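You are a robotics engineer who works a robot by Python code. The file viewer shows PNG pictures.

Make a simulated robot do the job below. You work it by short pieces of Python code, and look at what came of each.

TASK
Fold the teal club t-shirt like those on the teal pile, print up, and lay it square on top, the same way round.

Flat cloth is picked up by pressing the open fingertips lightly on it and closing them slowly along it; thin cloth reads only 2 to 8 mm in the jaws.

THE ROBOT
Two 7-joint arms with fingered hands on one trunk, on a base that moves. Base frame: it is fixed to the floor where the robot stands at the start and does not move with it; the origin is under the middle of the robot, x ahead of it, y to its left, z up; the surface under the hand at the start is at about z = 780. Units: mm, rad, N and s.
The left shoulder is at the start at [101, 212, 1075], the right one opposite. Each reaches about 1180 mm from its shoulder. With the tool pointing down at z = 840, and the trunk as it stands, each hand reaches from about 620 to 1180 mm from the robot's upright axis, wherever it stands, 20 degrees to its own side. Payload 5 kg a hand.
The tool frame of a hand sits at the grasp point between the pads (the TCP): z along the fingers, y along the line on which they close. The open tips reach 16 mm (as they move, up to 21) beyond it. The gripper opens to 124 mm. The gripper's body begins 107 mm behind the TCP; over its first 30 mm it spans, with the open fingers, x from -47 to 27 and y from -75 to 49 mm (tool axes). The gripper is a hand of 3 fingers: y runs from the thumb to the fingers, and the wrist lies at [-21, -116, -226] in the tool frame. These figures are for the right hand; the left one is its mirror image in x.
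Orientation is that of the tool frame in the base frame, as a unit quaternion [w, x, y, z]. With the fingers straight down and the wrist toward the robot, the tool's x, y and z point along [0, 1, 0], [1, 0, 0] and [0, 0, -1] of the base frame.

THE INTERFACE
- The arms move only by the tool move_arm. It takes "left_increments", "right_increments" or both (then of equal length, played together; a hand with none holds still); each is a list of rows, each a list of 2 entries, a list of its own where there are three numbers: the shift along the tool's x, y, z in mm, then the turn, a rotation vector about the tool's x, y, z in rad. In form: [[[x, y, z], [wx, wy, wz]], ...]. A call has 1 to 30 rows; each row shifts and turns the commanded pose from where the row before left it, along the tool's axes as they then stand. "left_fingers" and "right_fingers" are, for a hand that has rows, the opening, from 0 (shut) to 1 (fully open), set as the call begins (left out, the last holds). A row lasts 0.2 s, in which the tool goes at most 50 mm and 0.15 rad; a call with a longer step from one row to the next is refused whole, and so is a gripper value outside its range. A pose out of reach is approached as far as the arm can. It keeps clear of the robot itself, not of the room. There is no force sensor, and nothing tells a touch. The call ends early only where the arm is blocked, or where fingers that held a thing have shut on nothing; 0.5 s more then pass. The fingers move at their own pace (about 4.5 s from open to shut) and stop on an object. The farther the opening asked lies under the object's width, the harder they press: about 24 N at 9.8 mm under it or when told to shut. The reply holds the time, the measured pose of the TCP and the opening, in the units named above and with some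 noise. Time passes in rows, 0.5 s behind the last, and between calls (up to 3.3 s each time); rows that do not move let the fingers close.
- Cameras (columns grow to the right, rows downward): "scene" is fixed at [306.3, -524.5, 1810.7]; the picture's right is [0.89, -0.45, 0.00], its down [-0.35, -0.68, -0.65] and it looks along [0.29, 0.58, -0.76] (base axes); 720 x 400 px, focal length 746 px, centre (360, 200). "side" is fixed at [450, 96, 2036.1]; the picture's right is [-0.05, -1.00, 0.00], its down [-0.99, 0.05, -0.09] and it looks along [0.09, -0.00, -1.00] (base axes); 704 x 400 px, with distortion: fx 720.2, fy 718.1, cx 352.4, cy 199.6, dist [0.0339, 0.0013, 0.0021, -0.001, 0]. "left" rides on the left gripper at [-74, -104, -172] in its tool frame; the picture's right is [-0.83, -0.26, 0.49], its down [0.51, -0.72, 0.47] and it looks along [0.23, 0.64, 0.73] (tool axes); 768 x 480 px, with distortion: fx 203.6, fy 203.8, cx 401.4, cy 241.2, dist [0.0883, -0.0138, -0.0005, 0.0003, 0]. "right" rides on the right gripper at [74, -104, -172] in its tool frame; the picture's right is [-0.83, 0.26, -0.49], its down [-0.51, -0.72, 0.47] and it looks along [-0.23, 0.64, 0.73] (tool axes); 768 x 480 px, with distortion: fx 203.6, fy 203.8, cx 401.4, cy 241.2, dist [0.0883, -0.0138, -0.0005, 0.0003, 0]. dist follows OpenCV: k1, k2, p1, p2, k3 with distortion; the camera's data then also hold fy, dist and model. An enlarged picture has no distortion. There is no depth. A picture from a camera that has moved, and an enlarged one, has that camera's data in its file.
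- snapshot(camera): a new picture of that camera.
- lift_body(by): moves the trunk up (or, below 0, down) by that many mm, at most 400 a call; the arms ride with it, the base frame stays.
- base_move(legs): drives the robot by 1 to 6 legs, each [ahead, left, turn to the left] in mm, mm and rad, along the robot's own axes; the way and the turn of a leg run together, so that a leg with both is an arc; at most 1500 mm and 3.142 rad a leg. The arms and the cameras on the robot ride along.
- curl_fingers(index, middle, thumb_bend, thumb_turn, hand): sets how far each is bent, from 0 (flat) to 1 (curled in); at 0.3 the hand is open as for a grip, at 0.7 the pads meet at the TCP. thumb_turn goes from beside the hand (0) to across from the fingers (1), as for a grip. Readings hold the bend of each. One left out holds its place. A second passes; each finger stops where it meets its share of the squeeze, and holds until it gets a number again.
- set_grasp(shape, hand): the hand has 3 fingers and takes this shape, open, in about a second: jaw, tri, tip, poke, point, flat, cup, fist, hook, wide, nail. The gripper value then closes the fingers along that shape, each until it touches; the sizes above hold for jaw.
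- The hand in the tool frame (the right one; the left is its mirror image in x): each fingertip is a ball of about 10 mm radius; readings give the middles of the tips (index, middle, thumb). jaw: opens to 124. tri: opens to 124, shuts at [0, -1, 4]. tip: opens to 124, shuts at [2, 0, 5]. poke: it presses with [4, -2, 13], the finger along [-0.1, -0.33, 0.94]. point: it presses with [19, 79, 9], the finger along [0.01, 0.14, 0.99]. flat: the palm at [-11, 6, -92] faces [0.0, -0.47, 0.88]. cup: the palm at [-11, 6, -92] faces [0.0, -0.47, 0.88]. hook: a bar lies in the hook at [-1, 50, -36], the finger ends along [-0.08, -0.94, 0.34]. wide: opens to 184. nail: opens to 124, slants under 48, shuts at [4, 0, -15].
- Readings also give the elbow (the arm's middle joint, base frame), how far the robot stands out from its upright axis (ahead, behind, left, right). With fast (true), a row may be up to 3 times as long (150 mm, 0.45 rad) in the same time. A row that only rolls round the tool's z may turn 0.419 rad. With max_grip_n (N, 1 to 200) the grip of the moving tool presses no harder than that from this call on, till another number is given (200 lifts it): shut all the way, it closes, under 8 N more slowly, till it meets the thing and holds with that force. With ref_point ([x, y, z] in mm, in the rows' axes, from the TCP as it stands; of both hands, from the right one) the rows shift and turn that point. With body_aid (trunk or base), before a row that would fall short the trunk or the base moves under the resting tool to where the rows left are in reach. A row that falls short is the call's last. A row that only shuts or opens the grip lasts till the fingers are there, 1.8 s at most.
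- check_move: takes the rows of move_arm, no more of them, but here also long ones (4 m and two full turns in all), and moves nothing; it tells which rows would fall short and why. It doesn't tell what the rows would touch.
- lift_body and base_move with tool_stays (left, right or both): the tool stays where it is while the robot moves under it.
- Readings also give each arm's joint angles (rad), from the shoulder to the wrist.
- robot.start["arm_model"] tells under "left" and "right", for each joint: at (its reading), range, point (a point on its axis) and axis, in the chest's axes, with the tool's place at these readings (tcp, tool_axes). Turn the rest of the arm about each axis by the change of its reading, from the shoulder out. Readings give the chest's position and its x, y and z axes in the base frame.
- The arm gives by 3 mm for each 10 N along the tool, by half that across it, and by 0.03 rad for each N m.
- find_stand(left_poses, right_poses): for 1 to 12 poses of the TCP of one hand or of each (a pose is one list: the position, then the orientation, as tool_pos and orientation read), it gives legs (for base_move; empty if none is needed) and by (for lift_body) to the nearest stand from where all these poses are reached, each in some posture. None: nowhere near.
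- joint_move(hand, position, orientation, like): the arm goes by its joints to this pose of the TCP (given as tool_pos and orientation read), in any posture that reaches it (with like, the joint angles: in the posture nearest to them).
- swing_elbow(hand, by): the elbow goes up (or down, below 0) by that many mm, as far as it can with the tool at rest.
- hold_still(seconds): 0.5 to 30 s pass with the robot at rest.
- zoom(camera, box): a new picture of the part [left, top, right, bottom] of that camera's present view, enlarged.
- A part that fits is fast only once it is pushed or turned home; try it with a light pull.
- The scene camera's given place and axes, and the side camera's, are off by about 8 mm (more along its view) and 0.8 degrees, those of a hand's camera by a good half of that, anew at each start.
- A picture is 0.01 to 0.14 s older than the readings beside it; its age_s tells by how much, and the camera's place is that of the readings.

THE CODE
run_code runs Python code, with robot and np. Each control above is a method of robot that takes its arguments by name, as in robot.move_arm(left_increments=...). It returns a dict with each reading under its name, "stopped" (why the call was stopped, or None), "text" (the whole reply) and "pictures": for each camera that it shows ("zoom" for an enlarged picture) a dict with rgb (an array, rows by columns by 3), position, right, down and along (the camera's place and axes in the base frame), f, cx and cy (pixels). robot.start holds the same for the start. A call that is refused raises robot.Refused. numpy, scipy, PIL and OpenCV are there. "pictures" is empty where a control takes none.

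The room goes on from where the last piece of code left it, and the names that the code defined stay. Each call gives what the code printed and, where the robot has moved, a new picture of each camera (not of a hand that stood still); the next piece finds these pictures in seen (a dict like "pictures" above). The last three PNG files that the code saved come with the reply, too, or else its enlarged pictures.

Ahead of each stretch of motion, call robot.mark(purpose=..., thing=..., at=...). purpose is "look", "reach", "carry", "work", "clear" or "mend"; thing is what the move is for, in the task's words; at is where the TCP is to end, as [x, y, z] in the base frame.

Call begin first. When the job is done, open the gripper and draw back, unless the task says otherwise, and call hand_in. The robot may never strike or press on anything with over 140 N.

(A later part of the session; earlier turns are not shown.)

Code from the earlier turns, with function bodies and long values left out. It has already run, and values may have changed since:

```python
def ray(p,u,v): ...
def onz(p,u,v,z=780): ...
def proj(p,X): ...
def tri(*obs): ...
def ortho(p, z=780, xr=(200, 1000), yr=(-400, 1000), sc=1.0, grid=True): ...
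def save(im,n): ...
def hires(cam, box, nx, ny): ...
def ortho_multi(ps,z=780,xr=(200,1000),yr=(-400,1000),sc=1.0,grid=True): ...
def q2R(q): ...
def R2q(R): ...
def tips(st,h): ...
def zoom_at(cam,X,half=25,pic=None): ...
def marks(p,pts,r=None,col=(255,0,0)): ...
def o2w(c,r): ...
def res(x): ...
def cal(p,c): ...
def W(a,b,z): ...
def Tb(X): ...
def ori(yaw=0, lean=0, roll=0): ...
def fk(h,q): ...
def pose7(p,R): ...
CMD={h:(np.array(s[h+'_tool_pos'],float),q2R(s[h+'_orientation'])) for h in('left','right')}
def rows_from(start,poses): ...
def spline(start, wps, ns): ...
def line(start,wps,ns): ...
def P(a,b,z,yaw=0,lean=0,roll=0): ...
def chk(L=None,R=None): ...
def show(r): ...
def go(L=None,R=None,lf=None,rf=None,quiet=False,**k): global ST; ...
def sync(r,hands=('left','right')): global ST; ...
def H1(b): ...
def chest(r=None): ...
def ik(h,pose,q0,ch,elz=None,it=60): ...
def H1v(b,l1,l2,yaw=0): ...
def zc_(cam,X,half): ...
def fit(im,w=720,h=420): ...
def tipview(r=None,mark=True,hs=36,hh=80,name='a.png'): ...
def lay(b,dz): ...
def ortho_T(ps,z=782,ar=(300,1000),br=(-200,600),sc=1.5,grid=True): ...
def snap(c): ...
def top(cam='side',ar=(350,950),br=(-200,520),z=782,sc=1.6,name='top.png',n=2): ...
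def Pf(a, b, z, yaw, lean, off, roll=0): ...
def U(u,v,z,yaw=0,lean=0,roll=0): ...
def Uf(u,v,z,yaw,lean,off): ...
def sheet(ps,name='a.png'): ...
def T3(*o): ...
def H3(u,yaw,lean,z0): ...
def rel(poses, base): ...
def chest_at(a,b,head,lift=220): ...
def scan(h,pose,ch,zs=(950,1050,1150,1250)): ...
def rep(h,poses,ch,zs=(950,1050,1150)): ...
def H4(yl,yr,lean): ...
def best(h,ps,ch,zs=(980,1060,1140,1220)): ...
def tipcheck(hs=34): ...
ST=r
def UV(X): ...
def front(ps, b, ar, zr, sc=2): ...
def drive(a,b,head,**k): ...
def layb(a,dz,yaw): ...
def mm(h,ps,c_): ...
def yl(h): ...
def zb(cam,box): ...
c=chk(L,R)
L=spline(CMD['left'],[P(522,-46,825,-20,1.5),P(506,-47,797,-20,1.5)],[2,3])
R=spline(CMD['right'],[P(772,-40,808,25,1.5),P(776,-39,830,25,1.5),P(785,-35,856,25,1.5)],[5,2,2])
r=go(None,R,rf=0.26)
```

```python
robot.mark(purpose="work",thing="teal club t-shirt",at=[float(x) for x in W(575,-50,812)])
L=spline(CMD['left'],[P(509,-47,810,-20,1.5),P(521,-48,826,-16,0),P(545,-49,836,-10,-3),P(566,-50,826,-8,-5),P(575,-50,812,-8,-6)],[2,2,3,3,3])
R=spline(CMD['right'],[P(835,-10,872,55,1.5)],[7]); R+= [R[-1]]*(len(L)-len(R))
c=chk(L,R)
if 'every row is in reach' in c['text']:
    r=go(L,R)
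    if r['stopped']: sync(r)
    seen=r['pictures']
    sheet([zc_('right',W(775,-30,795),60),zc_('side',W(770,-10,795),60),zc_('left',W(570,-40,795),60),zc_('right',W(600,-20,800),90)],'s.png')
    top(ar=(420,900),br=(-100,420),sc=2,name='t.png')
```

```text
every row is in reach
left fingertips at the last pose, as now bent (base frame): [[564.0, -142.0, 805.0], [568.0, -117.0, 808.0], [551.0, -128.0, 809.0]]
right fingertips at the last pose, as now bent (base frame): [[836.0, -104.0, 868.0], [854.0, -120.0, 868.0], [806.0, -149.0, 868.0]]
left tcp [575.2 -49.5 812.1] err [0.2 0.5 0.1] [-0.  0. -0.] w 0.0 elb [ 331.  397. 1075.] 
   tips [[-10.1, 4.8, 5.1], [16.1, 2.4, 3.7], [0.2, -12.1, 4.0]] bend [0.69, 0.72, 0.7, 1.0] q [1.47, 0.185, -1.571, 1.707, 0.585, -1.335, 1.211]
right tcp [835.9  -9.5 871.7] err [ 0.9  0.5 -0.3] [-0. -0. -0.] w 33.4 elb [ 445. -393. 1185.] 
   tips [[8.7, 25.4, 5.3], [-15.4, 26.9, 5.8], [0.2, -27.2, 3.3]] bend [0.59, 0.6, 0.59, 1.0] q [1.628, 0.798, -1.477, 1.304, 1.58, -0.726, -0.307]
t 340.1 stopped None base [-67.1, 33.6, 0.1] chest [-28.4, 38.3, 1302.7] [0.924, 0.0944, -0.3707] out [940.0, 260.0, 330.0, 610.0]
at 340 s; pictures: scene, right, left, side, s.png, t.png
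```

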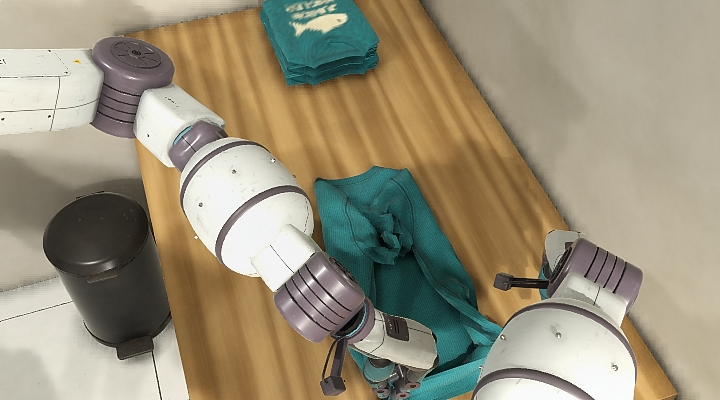

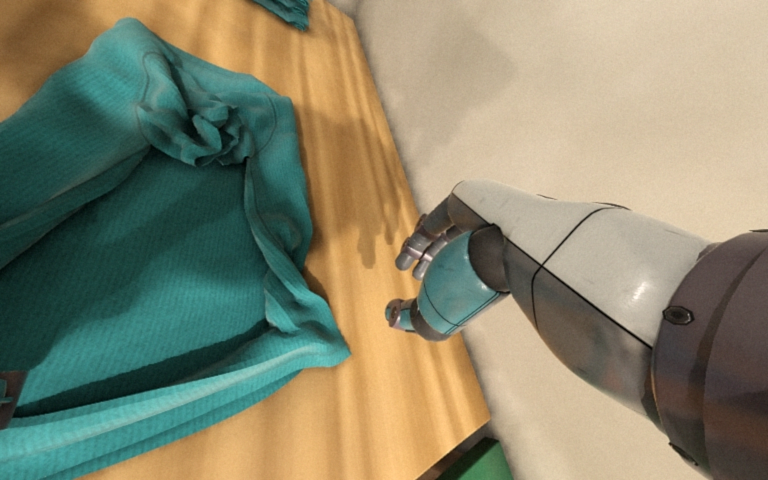

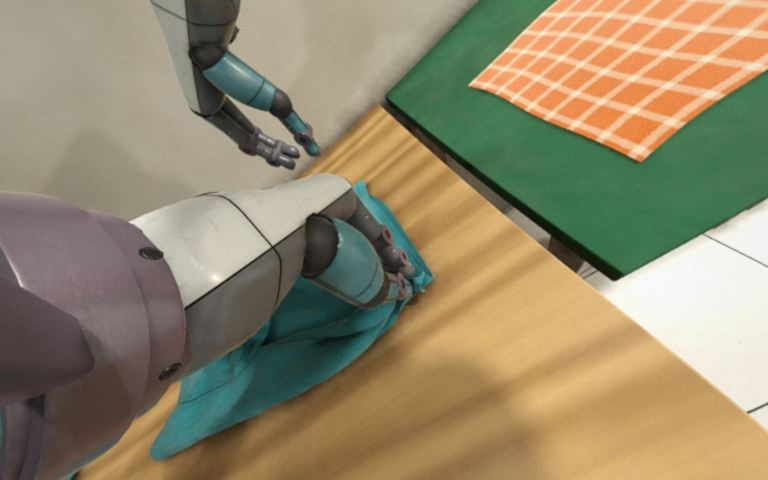

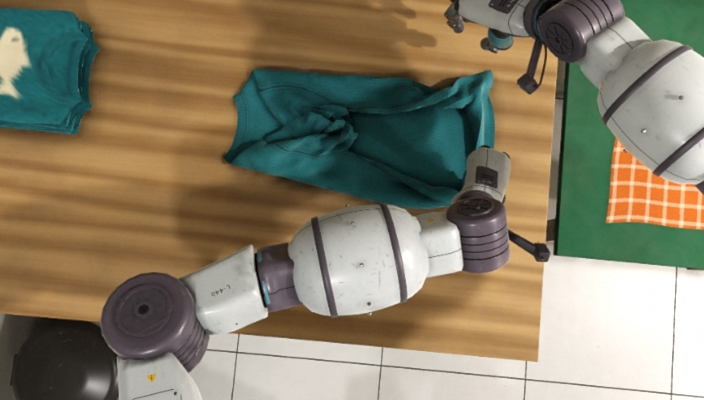

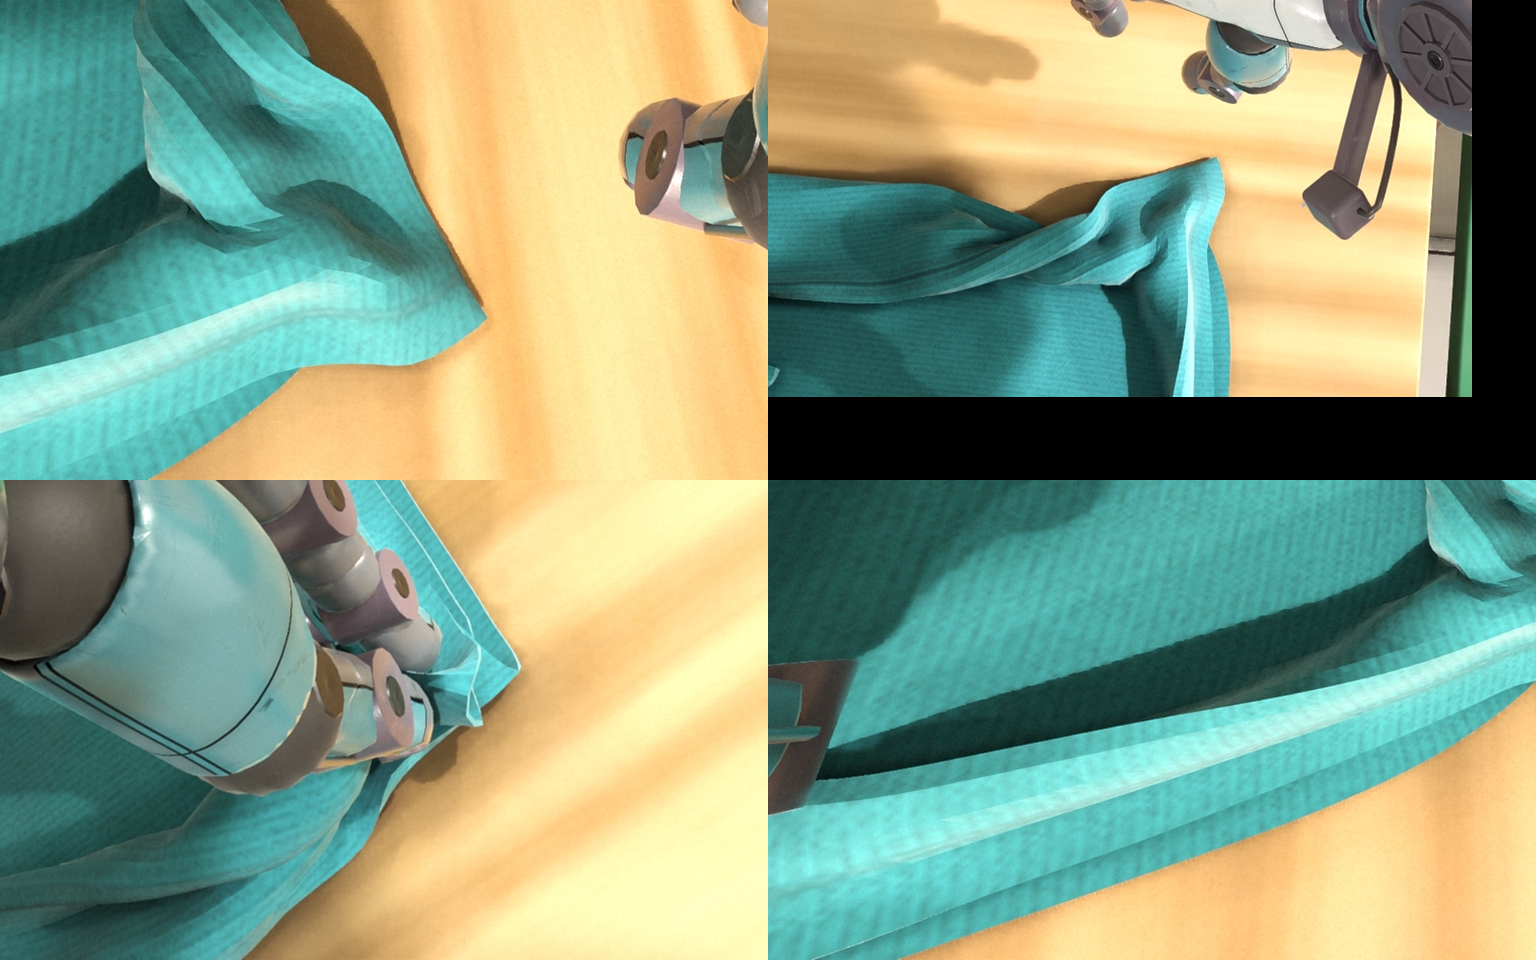

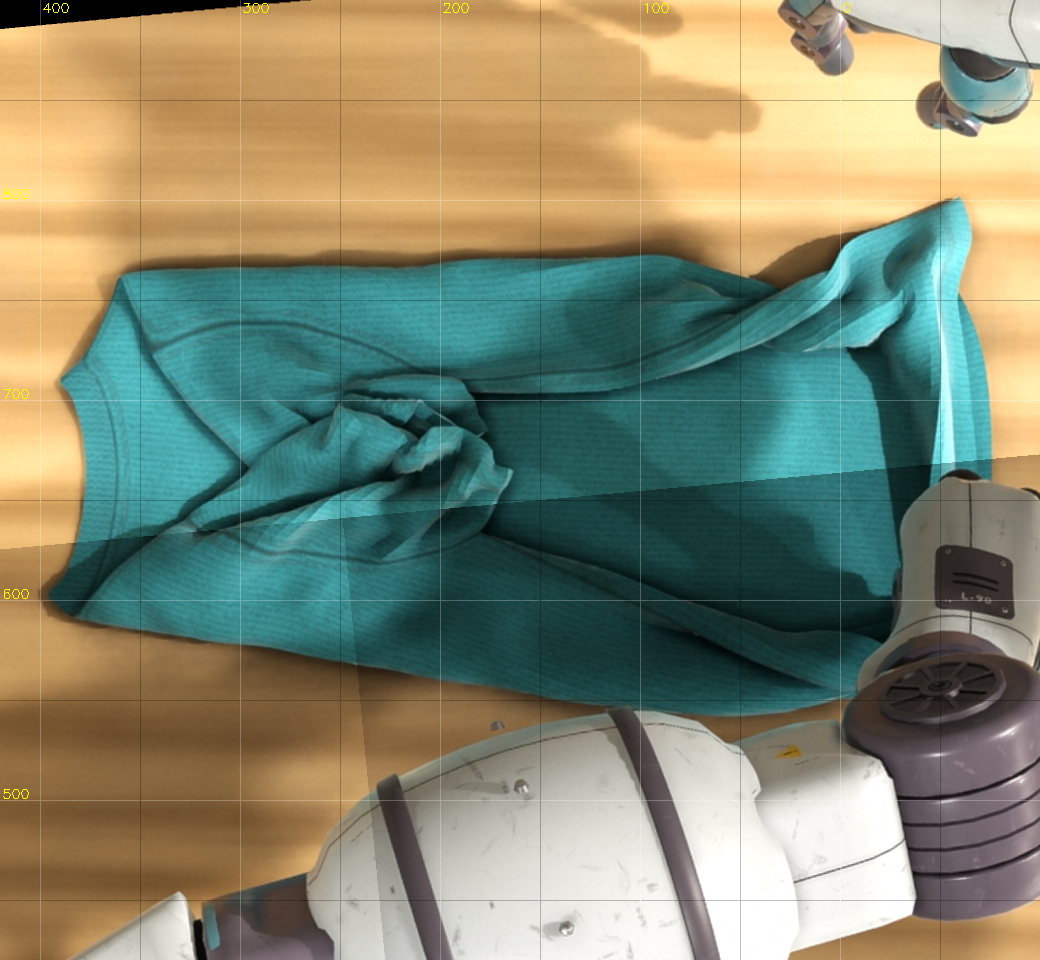

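```python
zl=zc_('left',W(575,-45,795),50); zn=zc_('scene',W(575,-30,795),50)
sheet([zl,zn],'s.png')
zl0=zc_('left',W(570,-40,795),60)
for nm,(u,v,z) in {'fold corner':(520,188,782),'true corner':(480,245,805),'front hem':(400,0,781),'side':(375,350,785)}.items():
    print(nm,Tb(onz(zl0,u,v,z)))
```

```text
fold corner [566.42 -77.88 782.  ]
true corner [550.47 -64.91 805.  ]
front hem [646.86 -78.59 781.  ]
side [551.71 -19.49 785.  ]
at 340 s; pictures: s.png
```

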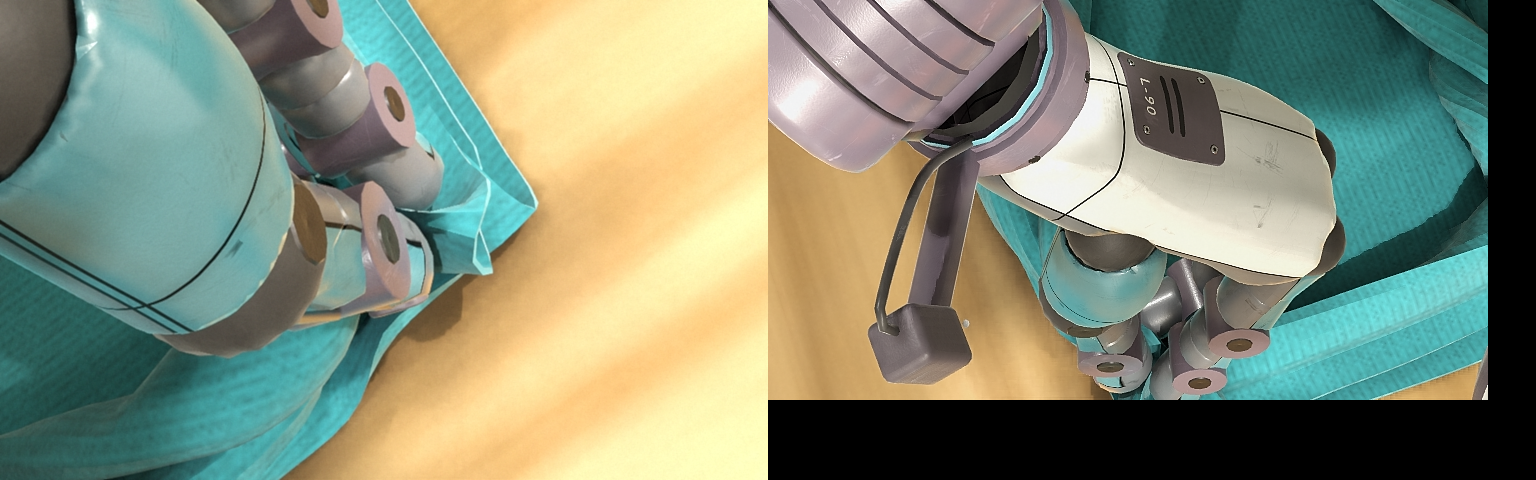

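```python
th=[0,-30,4]
robot.mark(purpose="work",thing="teal club t-shirt",at=[float(x) for x in W(668,-45,822)])
L=spline(CMD['left'],[Pf(573,-47,808,-8,4,th),Pf(612,-47,805,-8,8,th),Pf(638,-45,810,-8,9,th),Pf(640,-30,845,-12,8,th)],[8,4,3,3])
c=chk(L,None)
if 'every row is in reach' in c['text']:
    r=go(L,None,lf=0.3)
    if r['stopped']: sync(r)
    seen=r['pictures']
    sheet([zc_('left',W(600,-30,795),70),zc_('right',W(620,-20,800),90),zc_('scene',W(600,-10,795),70)],'s.png')
    top(ar=(420,900),br=(-100,420),sc=2,name='t.png')
```

```text
every row is in reach
left fingertips at the last pose, as now bent (base frame): [[659.0, -143.0, 848.0], [665.0, -117.0, 849.0], [646.0, -127.0, 847.0]]
left tcp [668.8 -35.8 853.3] err [0.3 0.3 0.2] [-0.01  0.   -0.  ] w 36.5 elb [ 337.  413. 1100.] 
   tips [[-9.2, 28.5, 4.7], [15.2, 29.1, 4.8], [-0.1, -28.8, 3.0]] bend [0.58, 0.58, 0.59, 1.0] q [1.525, 0.213, -1.571, 1.641, 0.431, -1.124, 1.178]
right tcp [835.4  -9.6 871.9] err [ 0.4  0.4 -0.1] [-0. -0. -0.] w 33.4 elb [ 445. -393. 1185.] 
   tips [[8.7, 25.4, 5.3], [-15.4, 26.9, 5.8], [0.2, -27.2, 3.3]] bend [0.59, 0.6, 0.59, 1.0] q [1.628, 0.799, -1.477, 1.304, 1.58, -0.726, -0.307]
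t 344.2 stopped None base [-67.2, 33.6, 0.1] chest [-28.7, 38.4, 1302.9] [0.9241, 0.0944, -0.3702] out [940.0, 260.0, 350.0, 610.0]
at 344 s; pictures: scene, left, side, s.png, t.png
```

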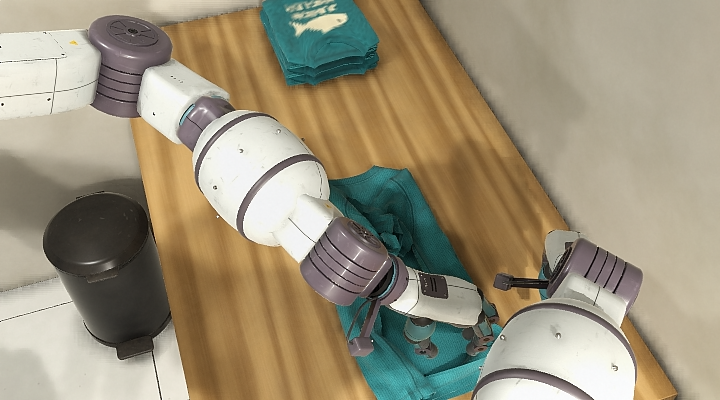

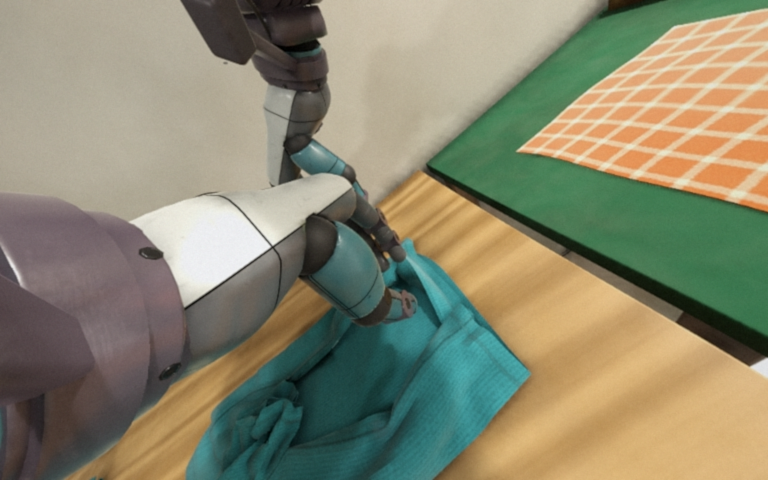

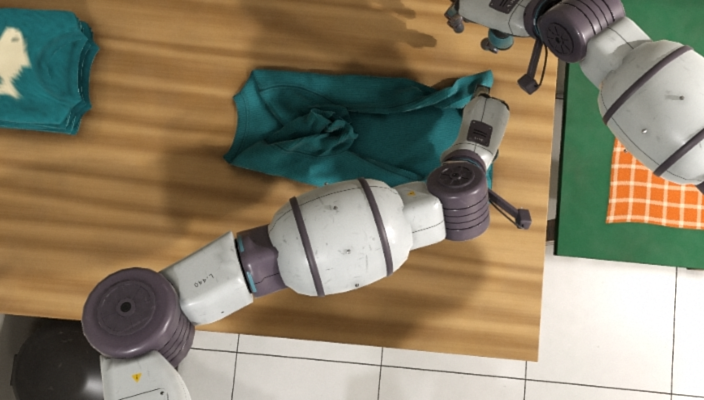

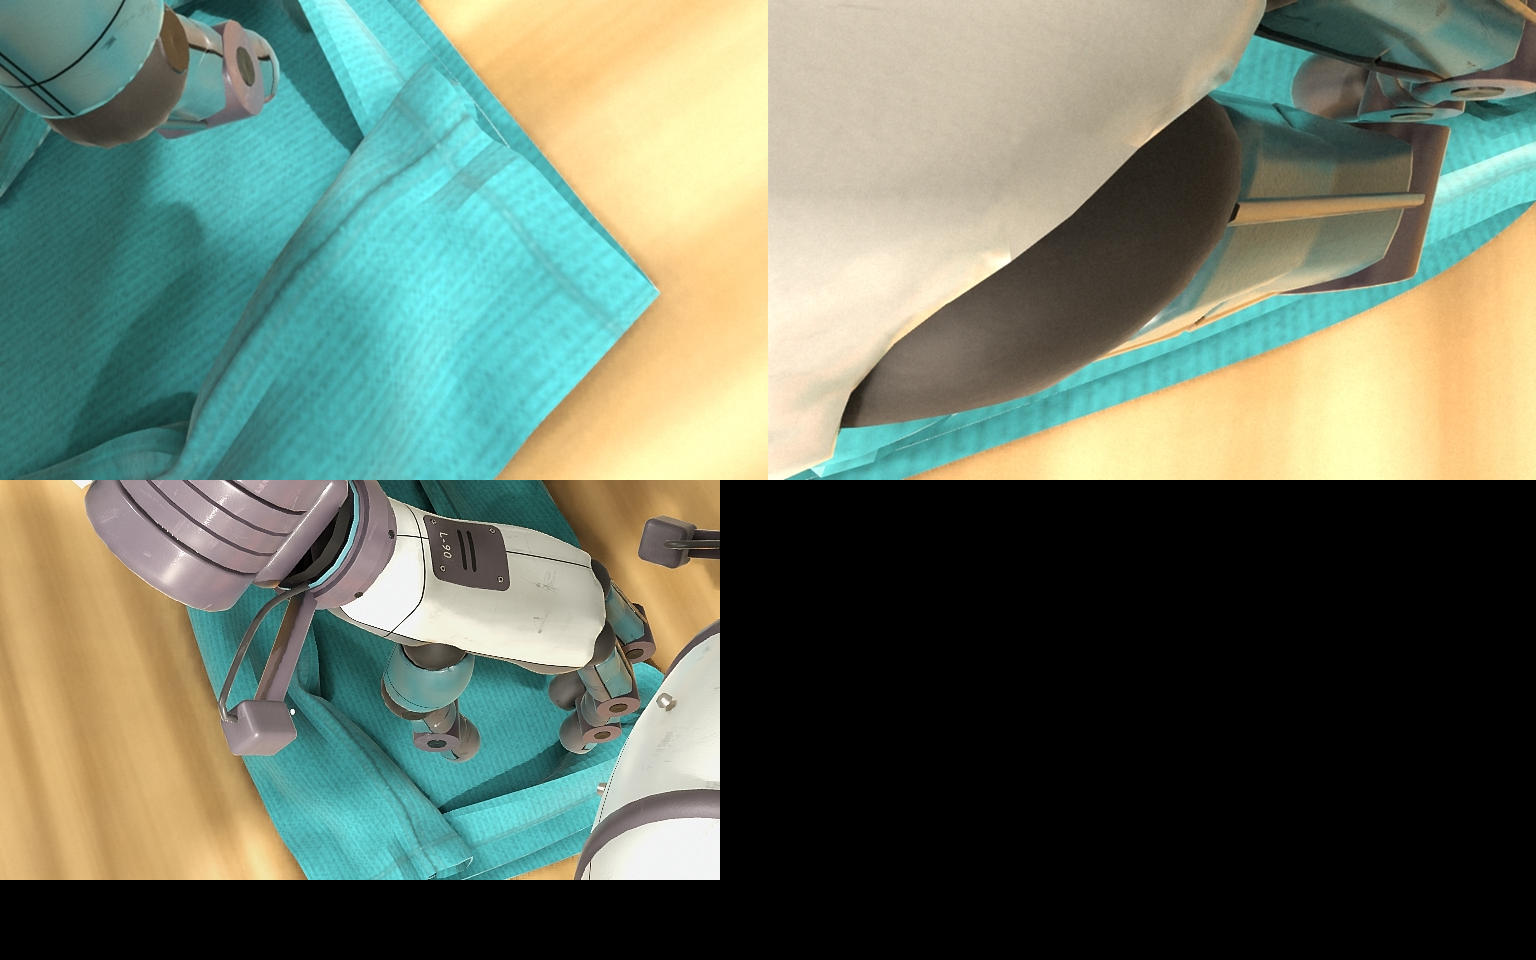

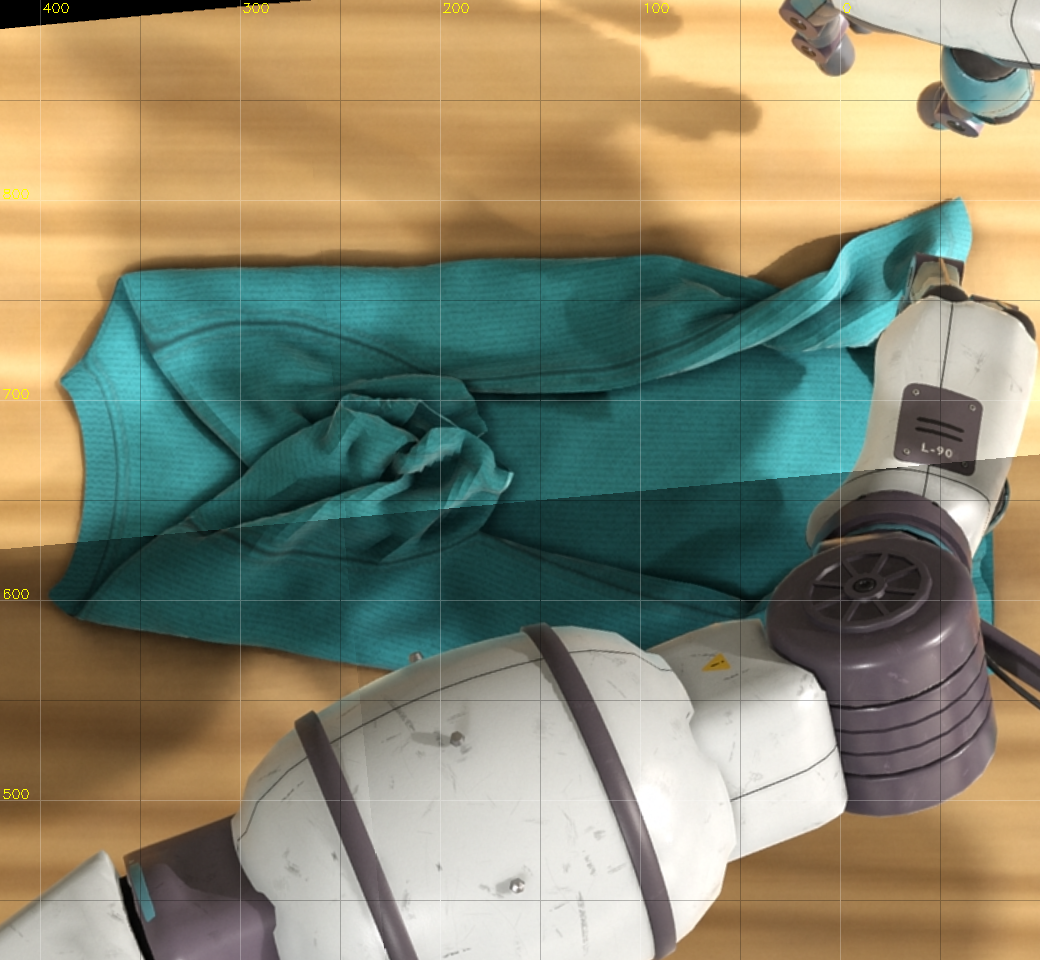

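```python
robot.mark(purpose="reach",thing="teal club t-shirt",at=[float(x) for x in W(779,-42,799)])
L=spline(CMD['left'],[P(650,100,875,-10,4),P(610,290,880,-10,1.5)],[4,5]); 
R=spline(CMD['right'],[P(825,-15,870,48,1.5),P(782,-40,840,15,1.5),P(779,-42,815,14,1.5),P(779,-42,799,14,1.5)],[3,6,2,2])
L+=[L[-1]]*(len(R)-len(L))
c=chk(L,R)
if 'every row is in reach' in c['text']:
    r=go(L,R,lf=0.24,rf=0.23)
    if r['stopped']: sync(r)
    seen=r['pictures']
    sheet([zc_('right',W(775,-40,795),50),zc_('left',W(660,220,800),75),zc_('left',W(760,-30,800),80),zc_('right',W(660,220,800),80)],'s.png')
```

```text
every row is in reach
left fingertips at the last pose, as now bent (base frame): [[670.0, 182.0, 875.0], [677.0, 205.0, 875.0], [617.0, 209.0, 875.0]]
right fingertips at the last pose, as now bent (base frame): [[790.0, -141.0, 795.0], [792.0, -165.0, 795.0], [738.0, -155.0, 795.0]]
left tcp [609.5 290.  879.2] err [-0.5 -0.  -0.8] [ 0. -0.  0.] w 30.5 elb [ 180.  636. 1177.] 
   tips [[-8.8, 24.3, 5.2], [15.7, 25.3, 5.3], [0.3, -24.8, 2.5]] bend [0.6, 0.6, 0.6, 1.0] q [1.602, 0.808, -1.553, 1.88, 0.771, -0.93, 0.874]
right tcp [779.8 -41.9 801.5] err [0.8 0.1 2.5] [ 0. -0. -0.] w 28.1 elb [ 412. -429. 1157.] 
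   tips [[8.7, 23.9, 5.0], [-14.7, 23.4, 4.3], [0.2, -24.7, 4.3]] bend [0.61, 0.61, 0.61, 1.0] q [1.513, 0.878, -1.532, 1.6, 0.675, -0.86, 1.059]
t 347.4 stopped None base [-67.2, 33.6, 0.1] chest [-29.2, 38.2, 1304.0] [0.9252, 0.0945, -0.3676] out [880.0, 260.0, 620.0, 640.0]
at 348 s; pictures: scene, right, left, side, s.png
```

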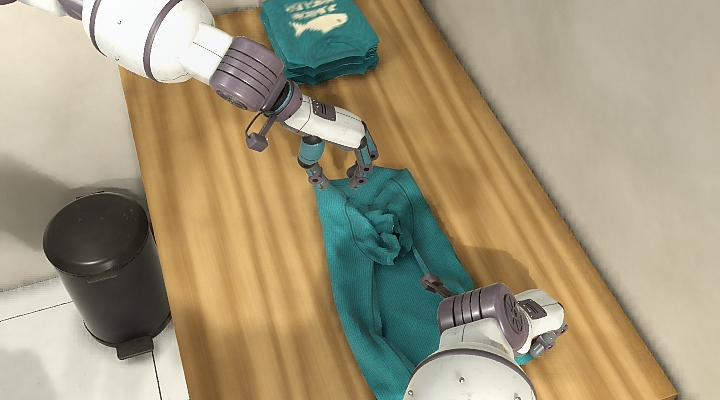

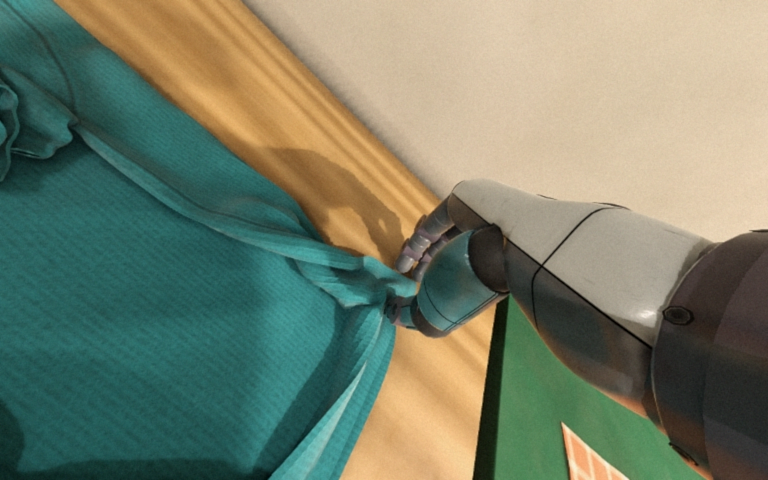

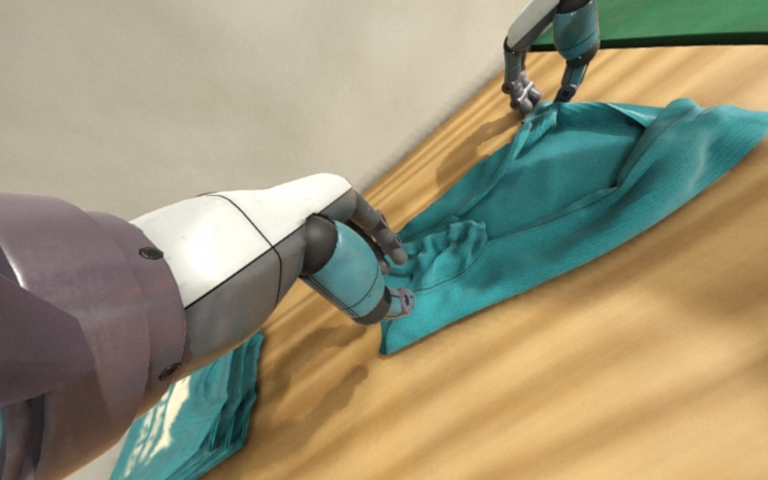

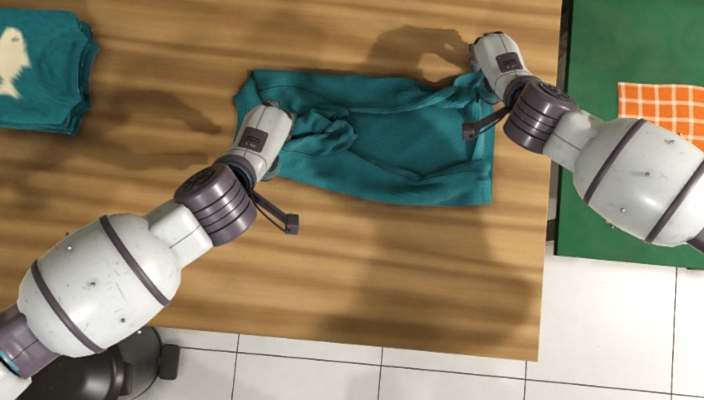

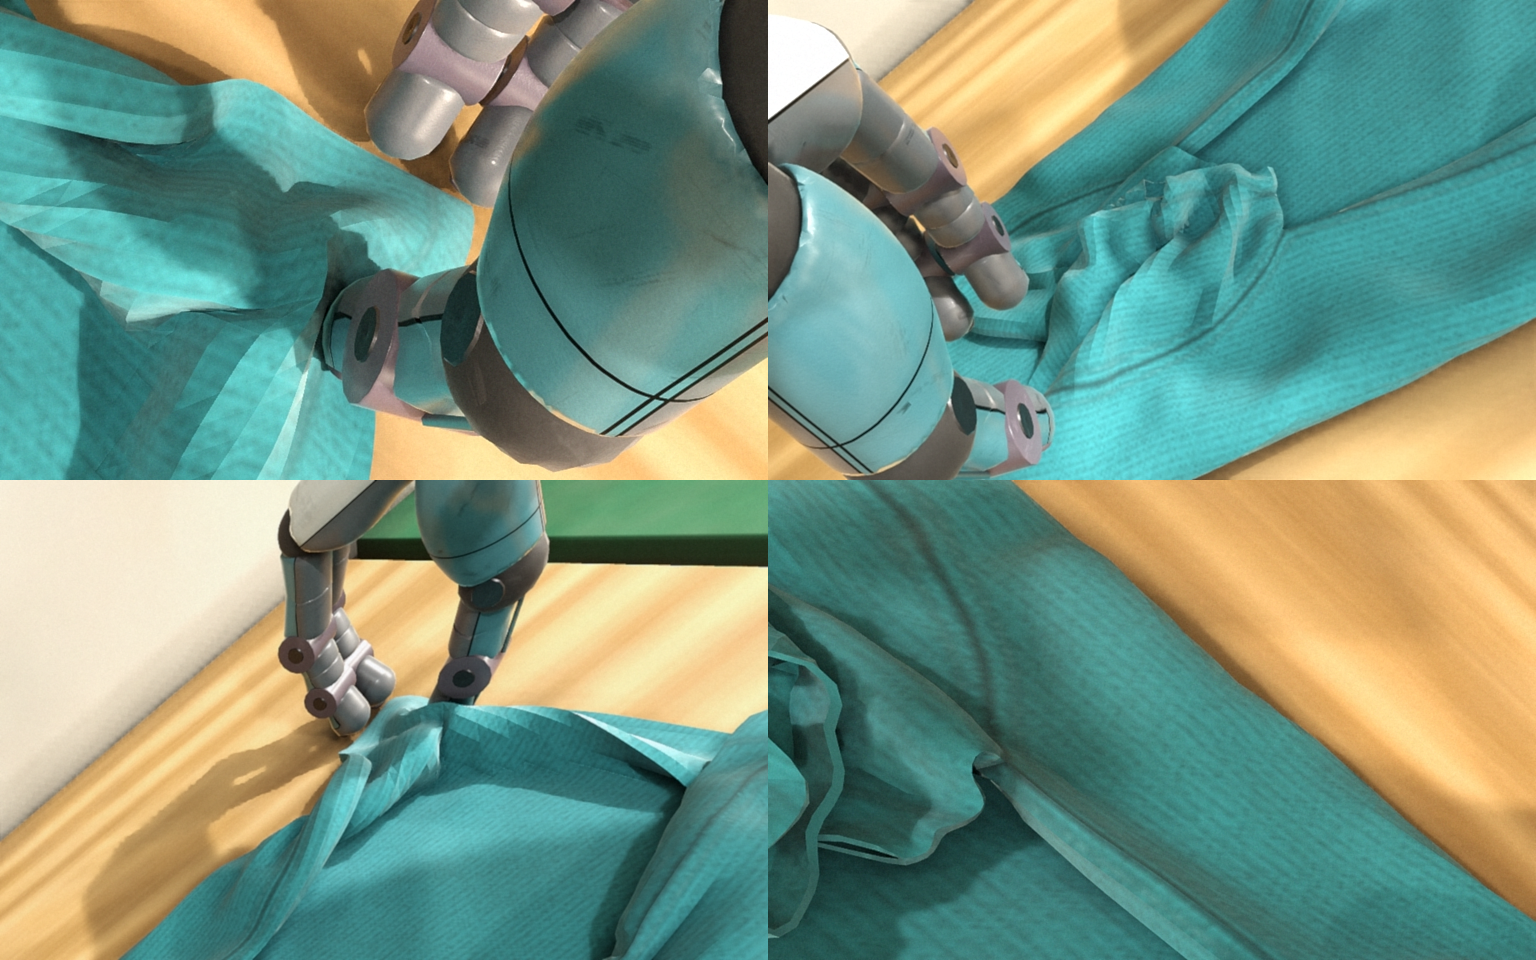

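```python
robot.mark(purpose="work",thing="teal club t-shirt",at=[float(x) for x in W(735,-52,835)])
r=go(None,[CMD['right']]*8,rf=0.0,quiet=True)
R=spline(CMD['right'],[P(782,-43,828,14,1.5),P(785,-45,862,12,2),P(760,-50,860,10,4),P(735,-52,835,8,6)],[2,3,3,3])
r=go(None,R)
if r['stopped']: sync(r)
seen=r['pictures']
sheet([zc_('right',W(735,-45,805),60),zc_('left',W(730,-30,805),70),zc_('side',W(730,-10,795),65)],'s.png')
```

```text
left tcp [609.9 290.  878.8] err [-0.1  0.  -1.2] [ 0. -0.  0.] w 30.5 elb [ 180.  636. 1176.] 
   tips [[-8.8, 24.3, 5.2], [15.7, 25.3, 5.3], [0.3, -24.8, 2.5]] bend [0.6, 0.6, 0.6, 1.0] q [1.606, 0.808, -1.553, 1.881, 0.771, -0.932, 0.874]
right tcp [735.  -52.  835.2] err [0.  0.  0.2] [ 0.  0. -0.] w 0.0 elb [ 389. -464. 1164.] 
   tips [[12.2, 4.0, 7.1], [-14.8, 1.6, 3.2], [0.1, -12.5, 3.6]] bend [0.69, 0.72, 0.7, 1.0] q [1.487, 0.967, -1.506, 1.819, 0.496, -1.004, 1.297]
t 353.8 stopped None base [-67.2, 33.6, 0.1] chest [-28.7, 38.1, 1303.1] [0.9244, 0.0945, -0.3696] out [820.0, 260.0, 620.0, 670.0]
at 354 s; pictures: scene, right, side, s.png
```

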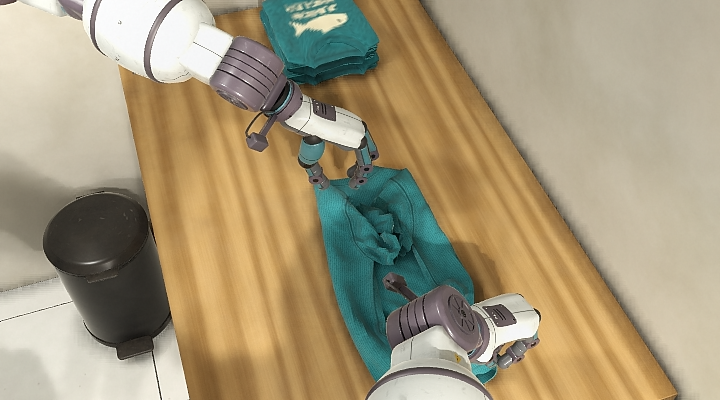

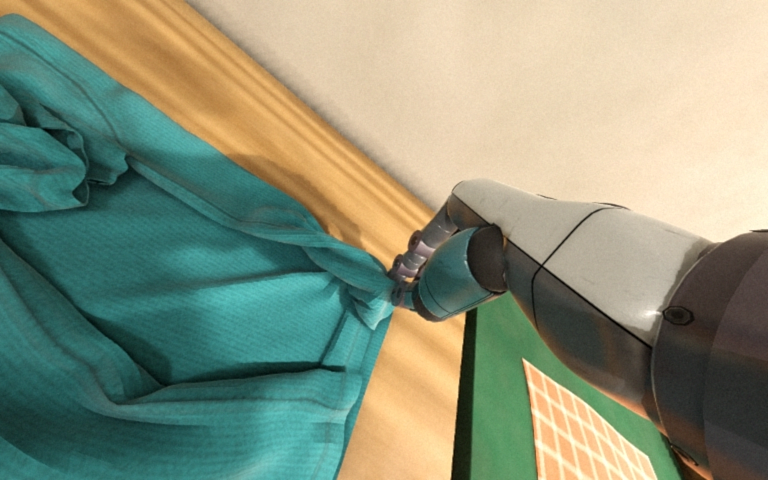

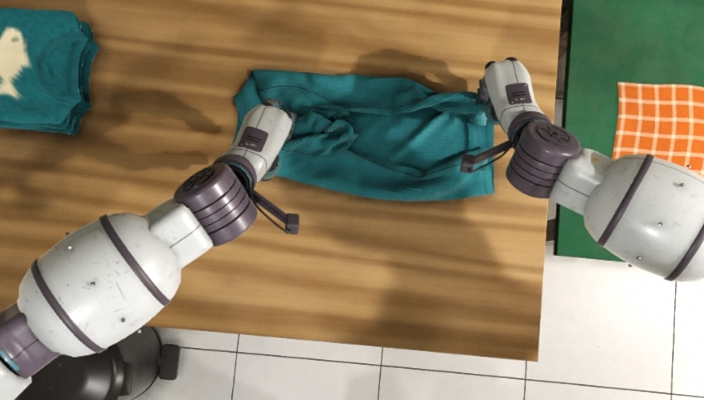

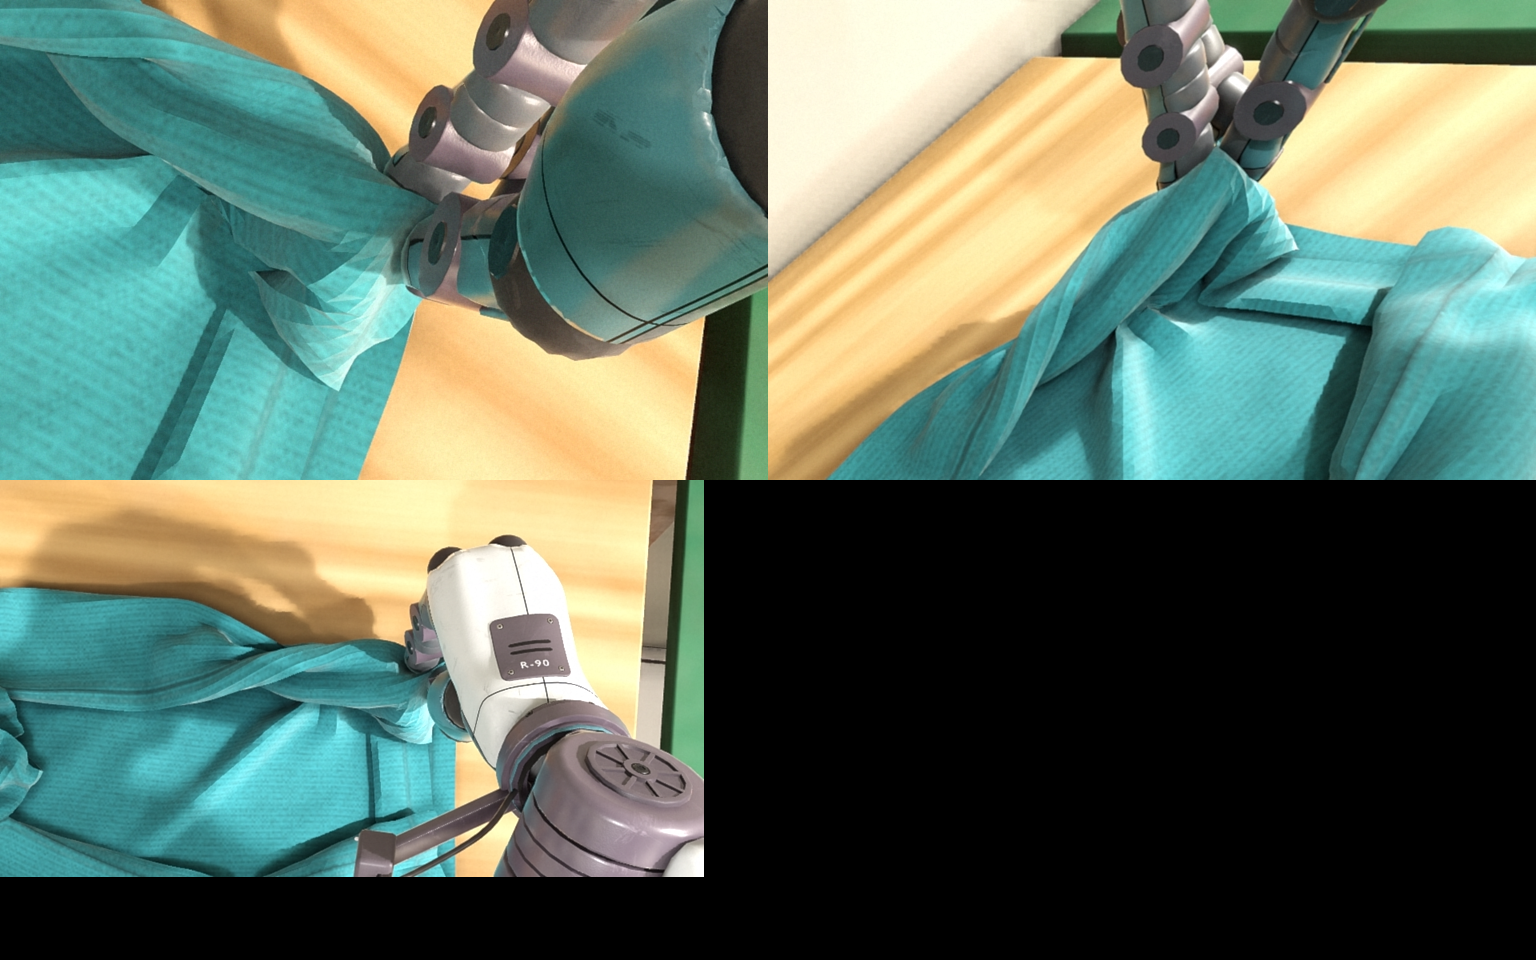

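```python
top(ar=(500,840),br=(-110,220),sc=3,name='t.png')
zn=zc_('scene',W(745,-45,800),45)
sheet([zn,zc_('right',W(720,-55,790),70)],'s.png')
```

```text
at 354 s; pictures: t.png, s.png
```

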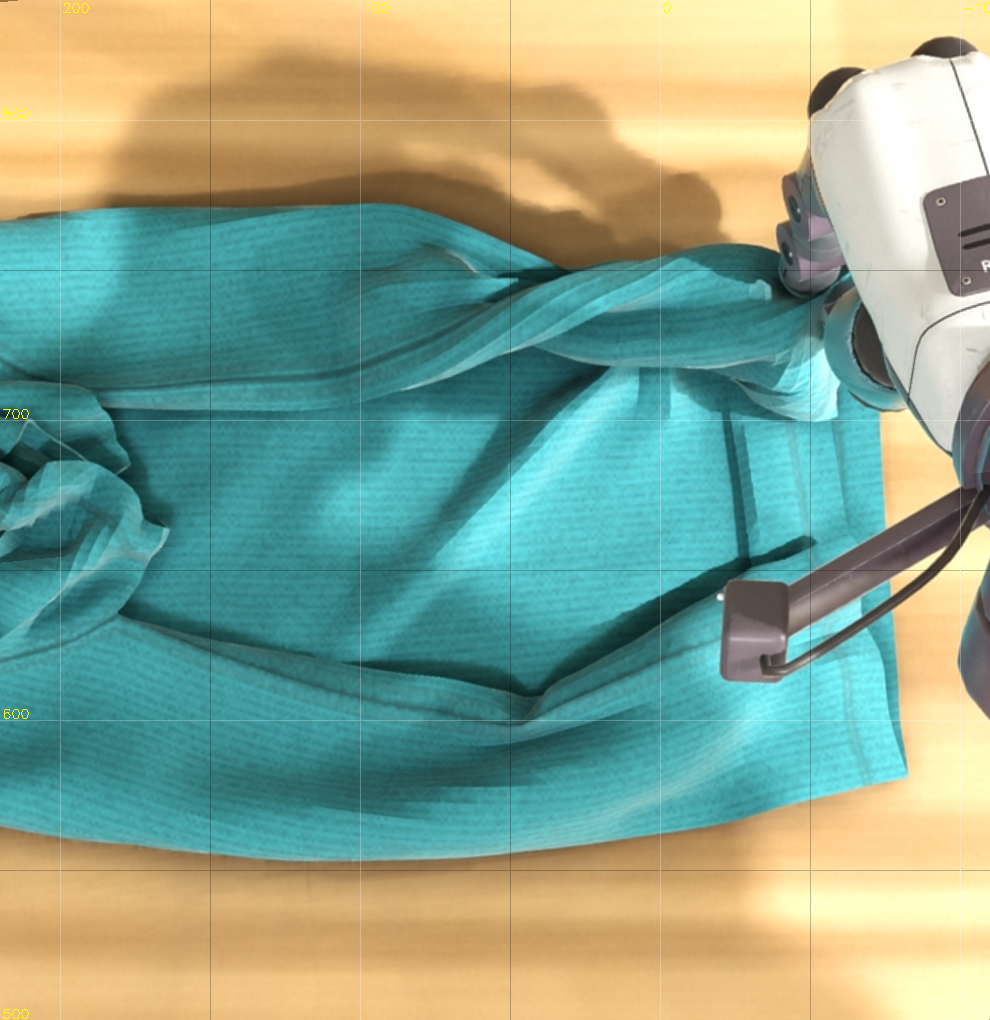

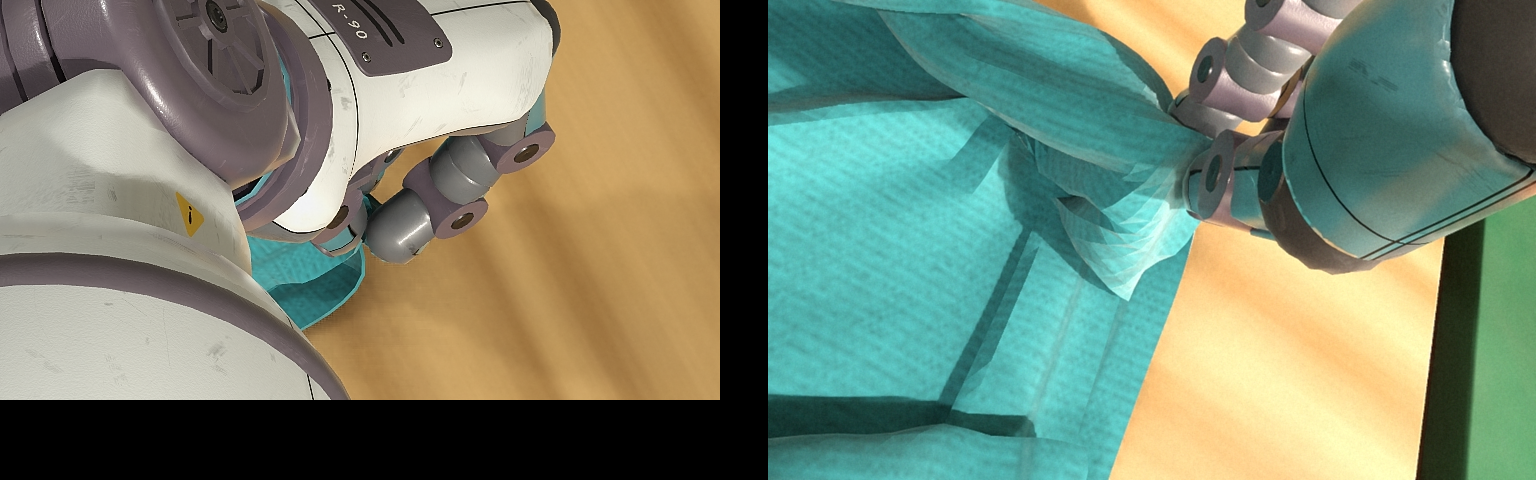

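```python
f=[0,30,5]
robot.mark(purpose="work",thing="teal club t-shirt",at=[float(x) for x in W(650,-45,822)])
R=spline(CMD['right'],[P(750,-52,824,8,4),P(746,-53,817,8,3)],[2,2])
r=go(None,R,quiet=True)
R=spline(CMD['right'],[Pf(744,-48,812,8,-4,f),Pf(708,-48,809,8,-8,f),Pf(682,-46,815,8,-9,f),Pf(682,-46,850,12,-8,f)],[8,4,3,3])
c=chk(None,R)
if 'every row is in reach' in c['text']:
    r=go(None,R,rf=0.3)
    if r['stopped']: sync(r)
    seen=r['pictures']
    sheet([zc_('right',W(715,-25,795),75),zc_('left',W(700,-20,800),80),zc_('side',W(700,0,795),70),zc_('scene',W(720,-20,795),70)],'s.png')
    top(ar=(480,860),br=(-110,420),sc=2,name='t.png')
```

```text
every row is in reach
right fingertips at the last pose, as now bent (base frame): [[642.0, -133.0, 853.0], [642.0, -160.0, 856.0], [627.0, -146.0, 857.0]]
left tcp [609.7 289.8 879.2] err [-0.3 -0.2 -0.8] [ 0. -0.  0.] w 30.5 elb [ 180.  637. 1176.] 
   tips [[-8.8, 24.3, 5.2], [15.7, 25.3, 5.3], [0.3, -24.8, 2.5]] bend [0.6, 0.6, 0.6, 1.0] q [1.606, 0.81, -1.552, 1.883, 0.771, -0.932, 0.874]
right tcp [654.2 -52.3 859.2] err [ 0.5 -0.3  0.1] [ 0. -0.  0.] w 37.9 elb [ 385. -478. 1189.] 
   tips [[7.9, 28.0, 5.5], [-14.7, 27.4, 5.6], [0.2, -29.2, 3.0]] bend [0.58, 0.58, 0.57, 1.0] q [1.559, 1.012, -1.515, 1.936, 0.815, -1.138, 1.127]
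t 359.2 stopped None base [-67.2, 33.6, 0.1] chest [-28.6, 38.1, 1302.8] [0.9242, 0.0944, -0.3702] out [800.0, 260.0, 620.0, 680.0]
at 359 s; pictures: scene, right, side, s.png, t.png
```

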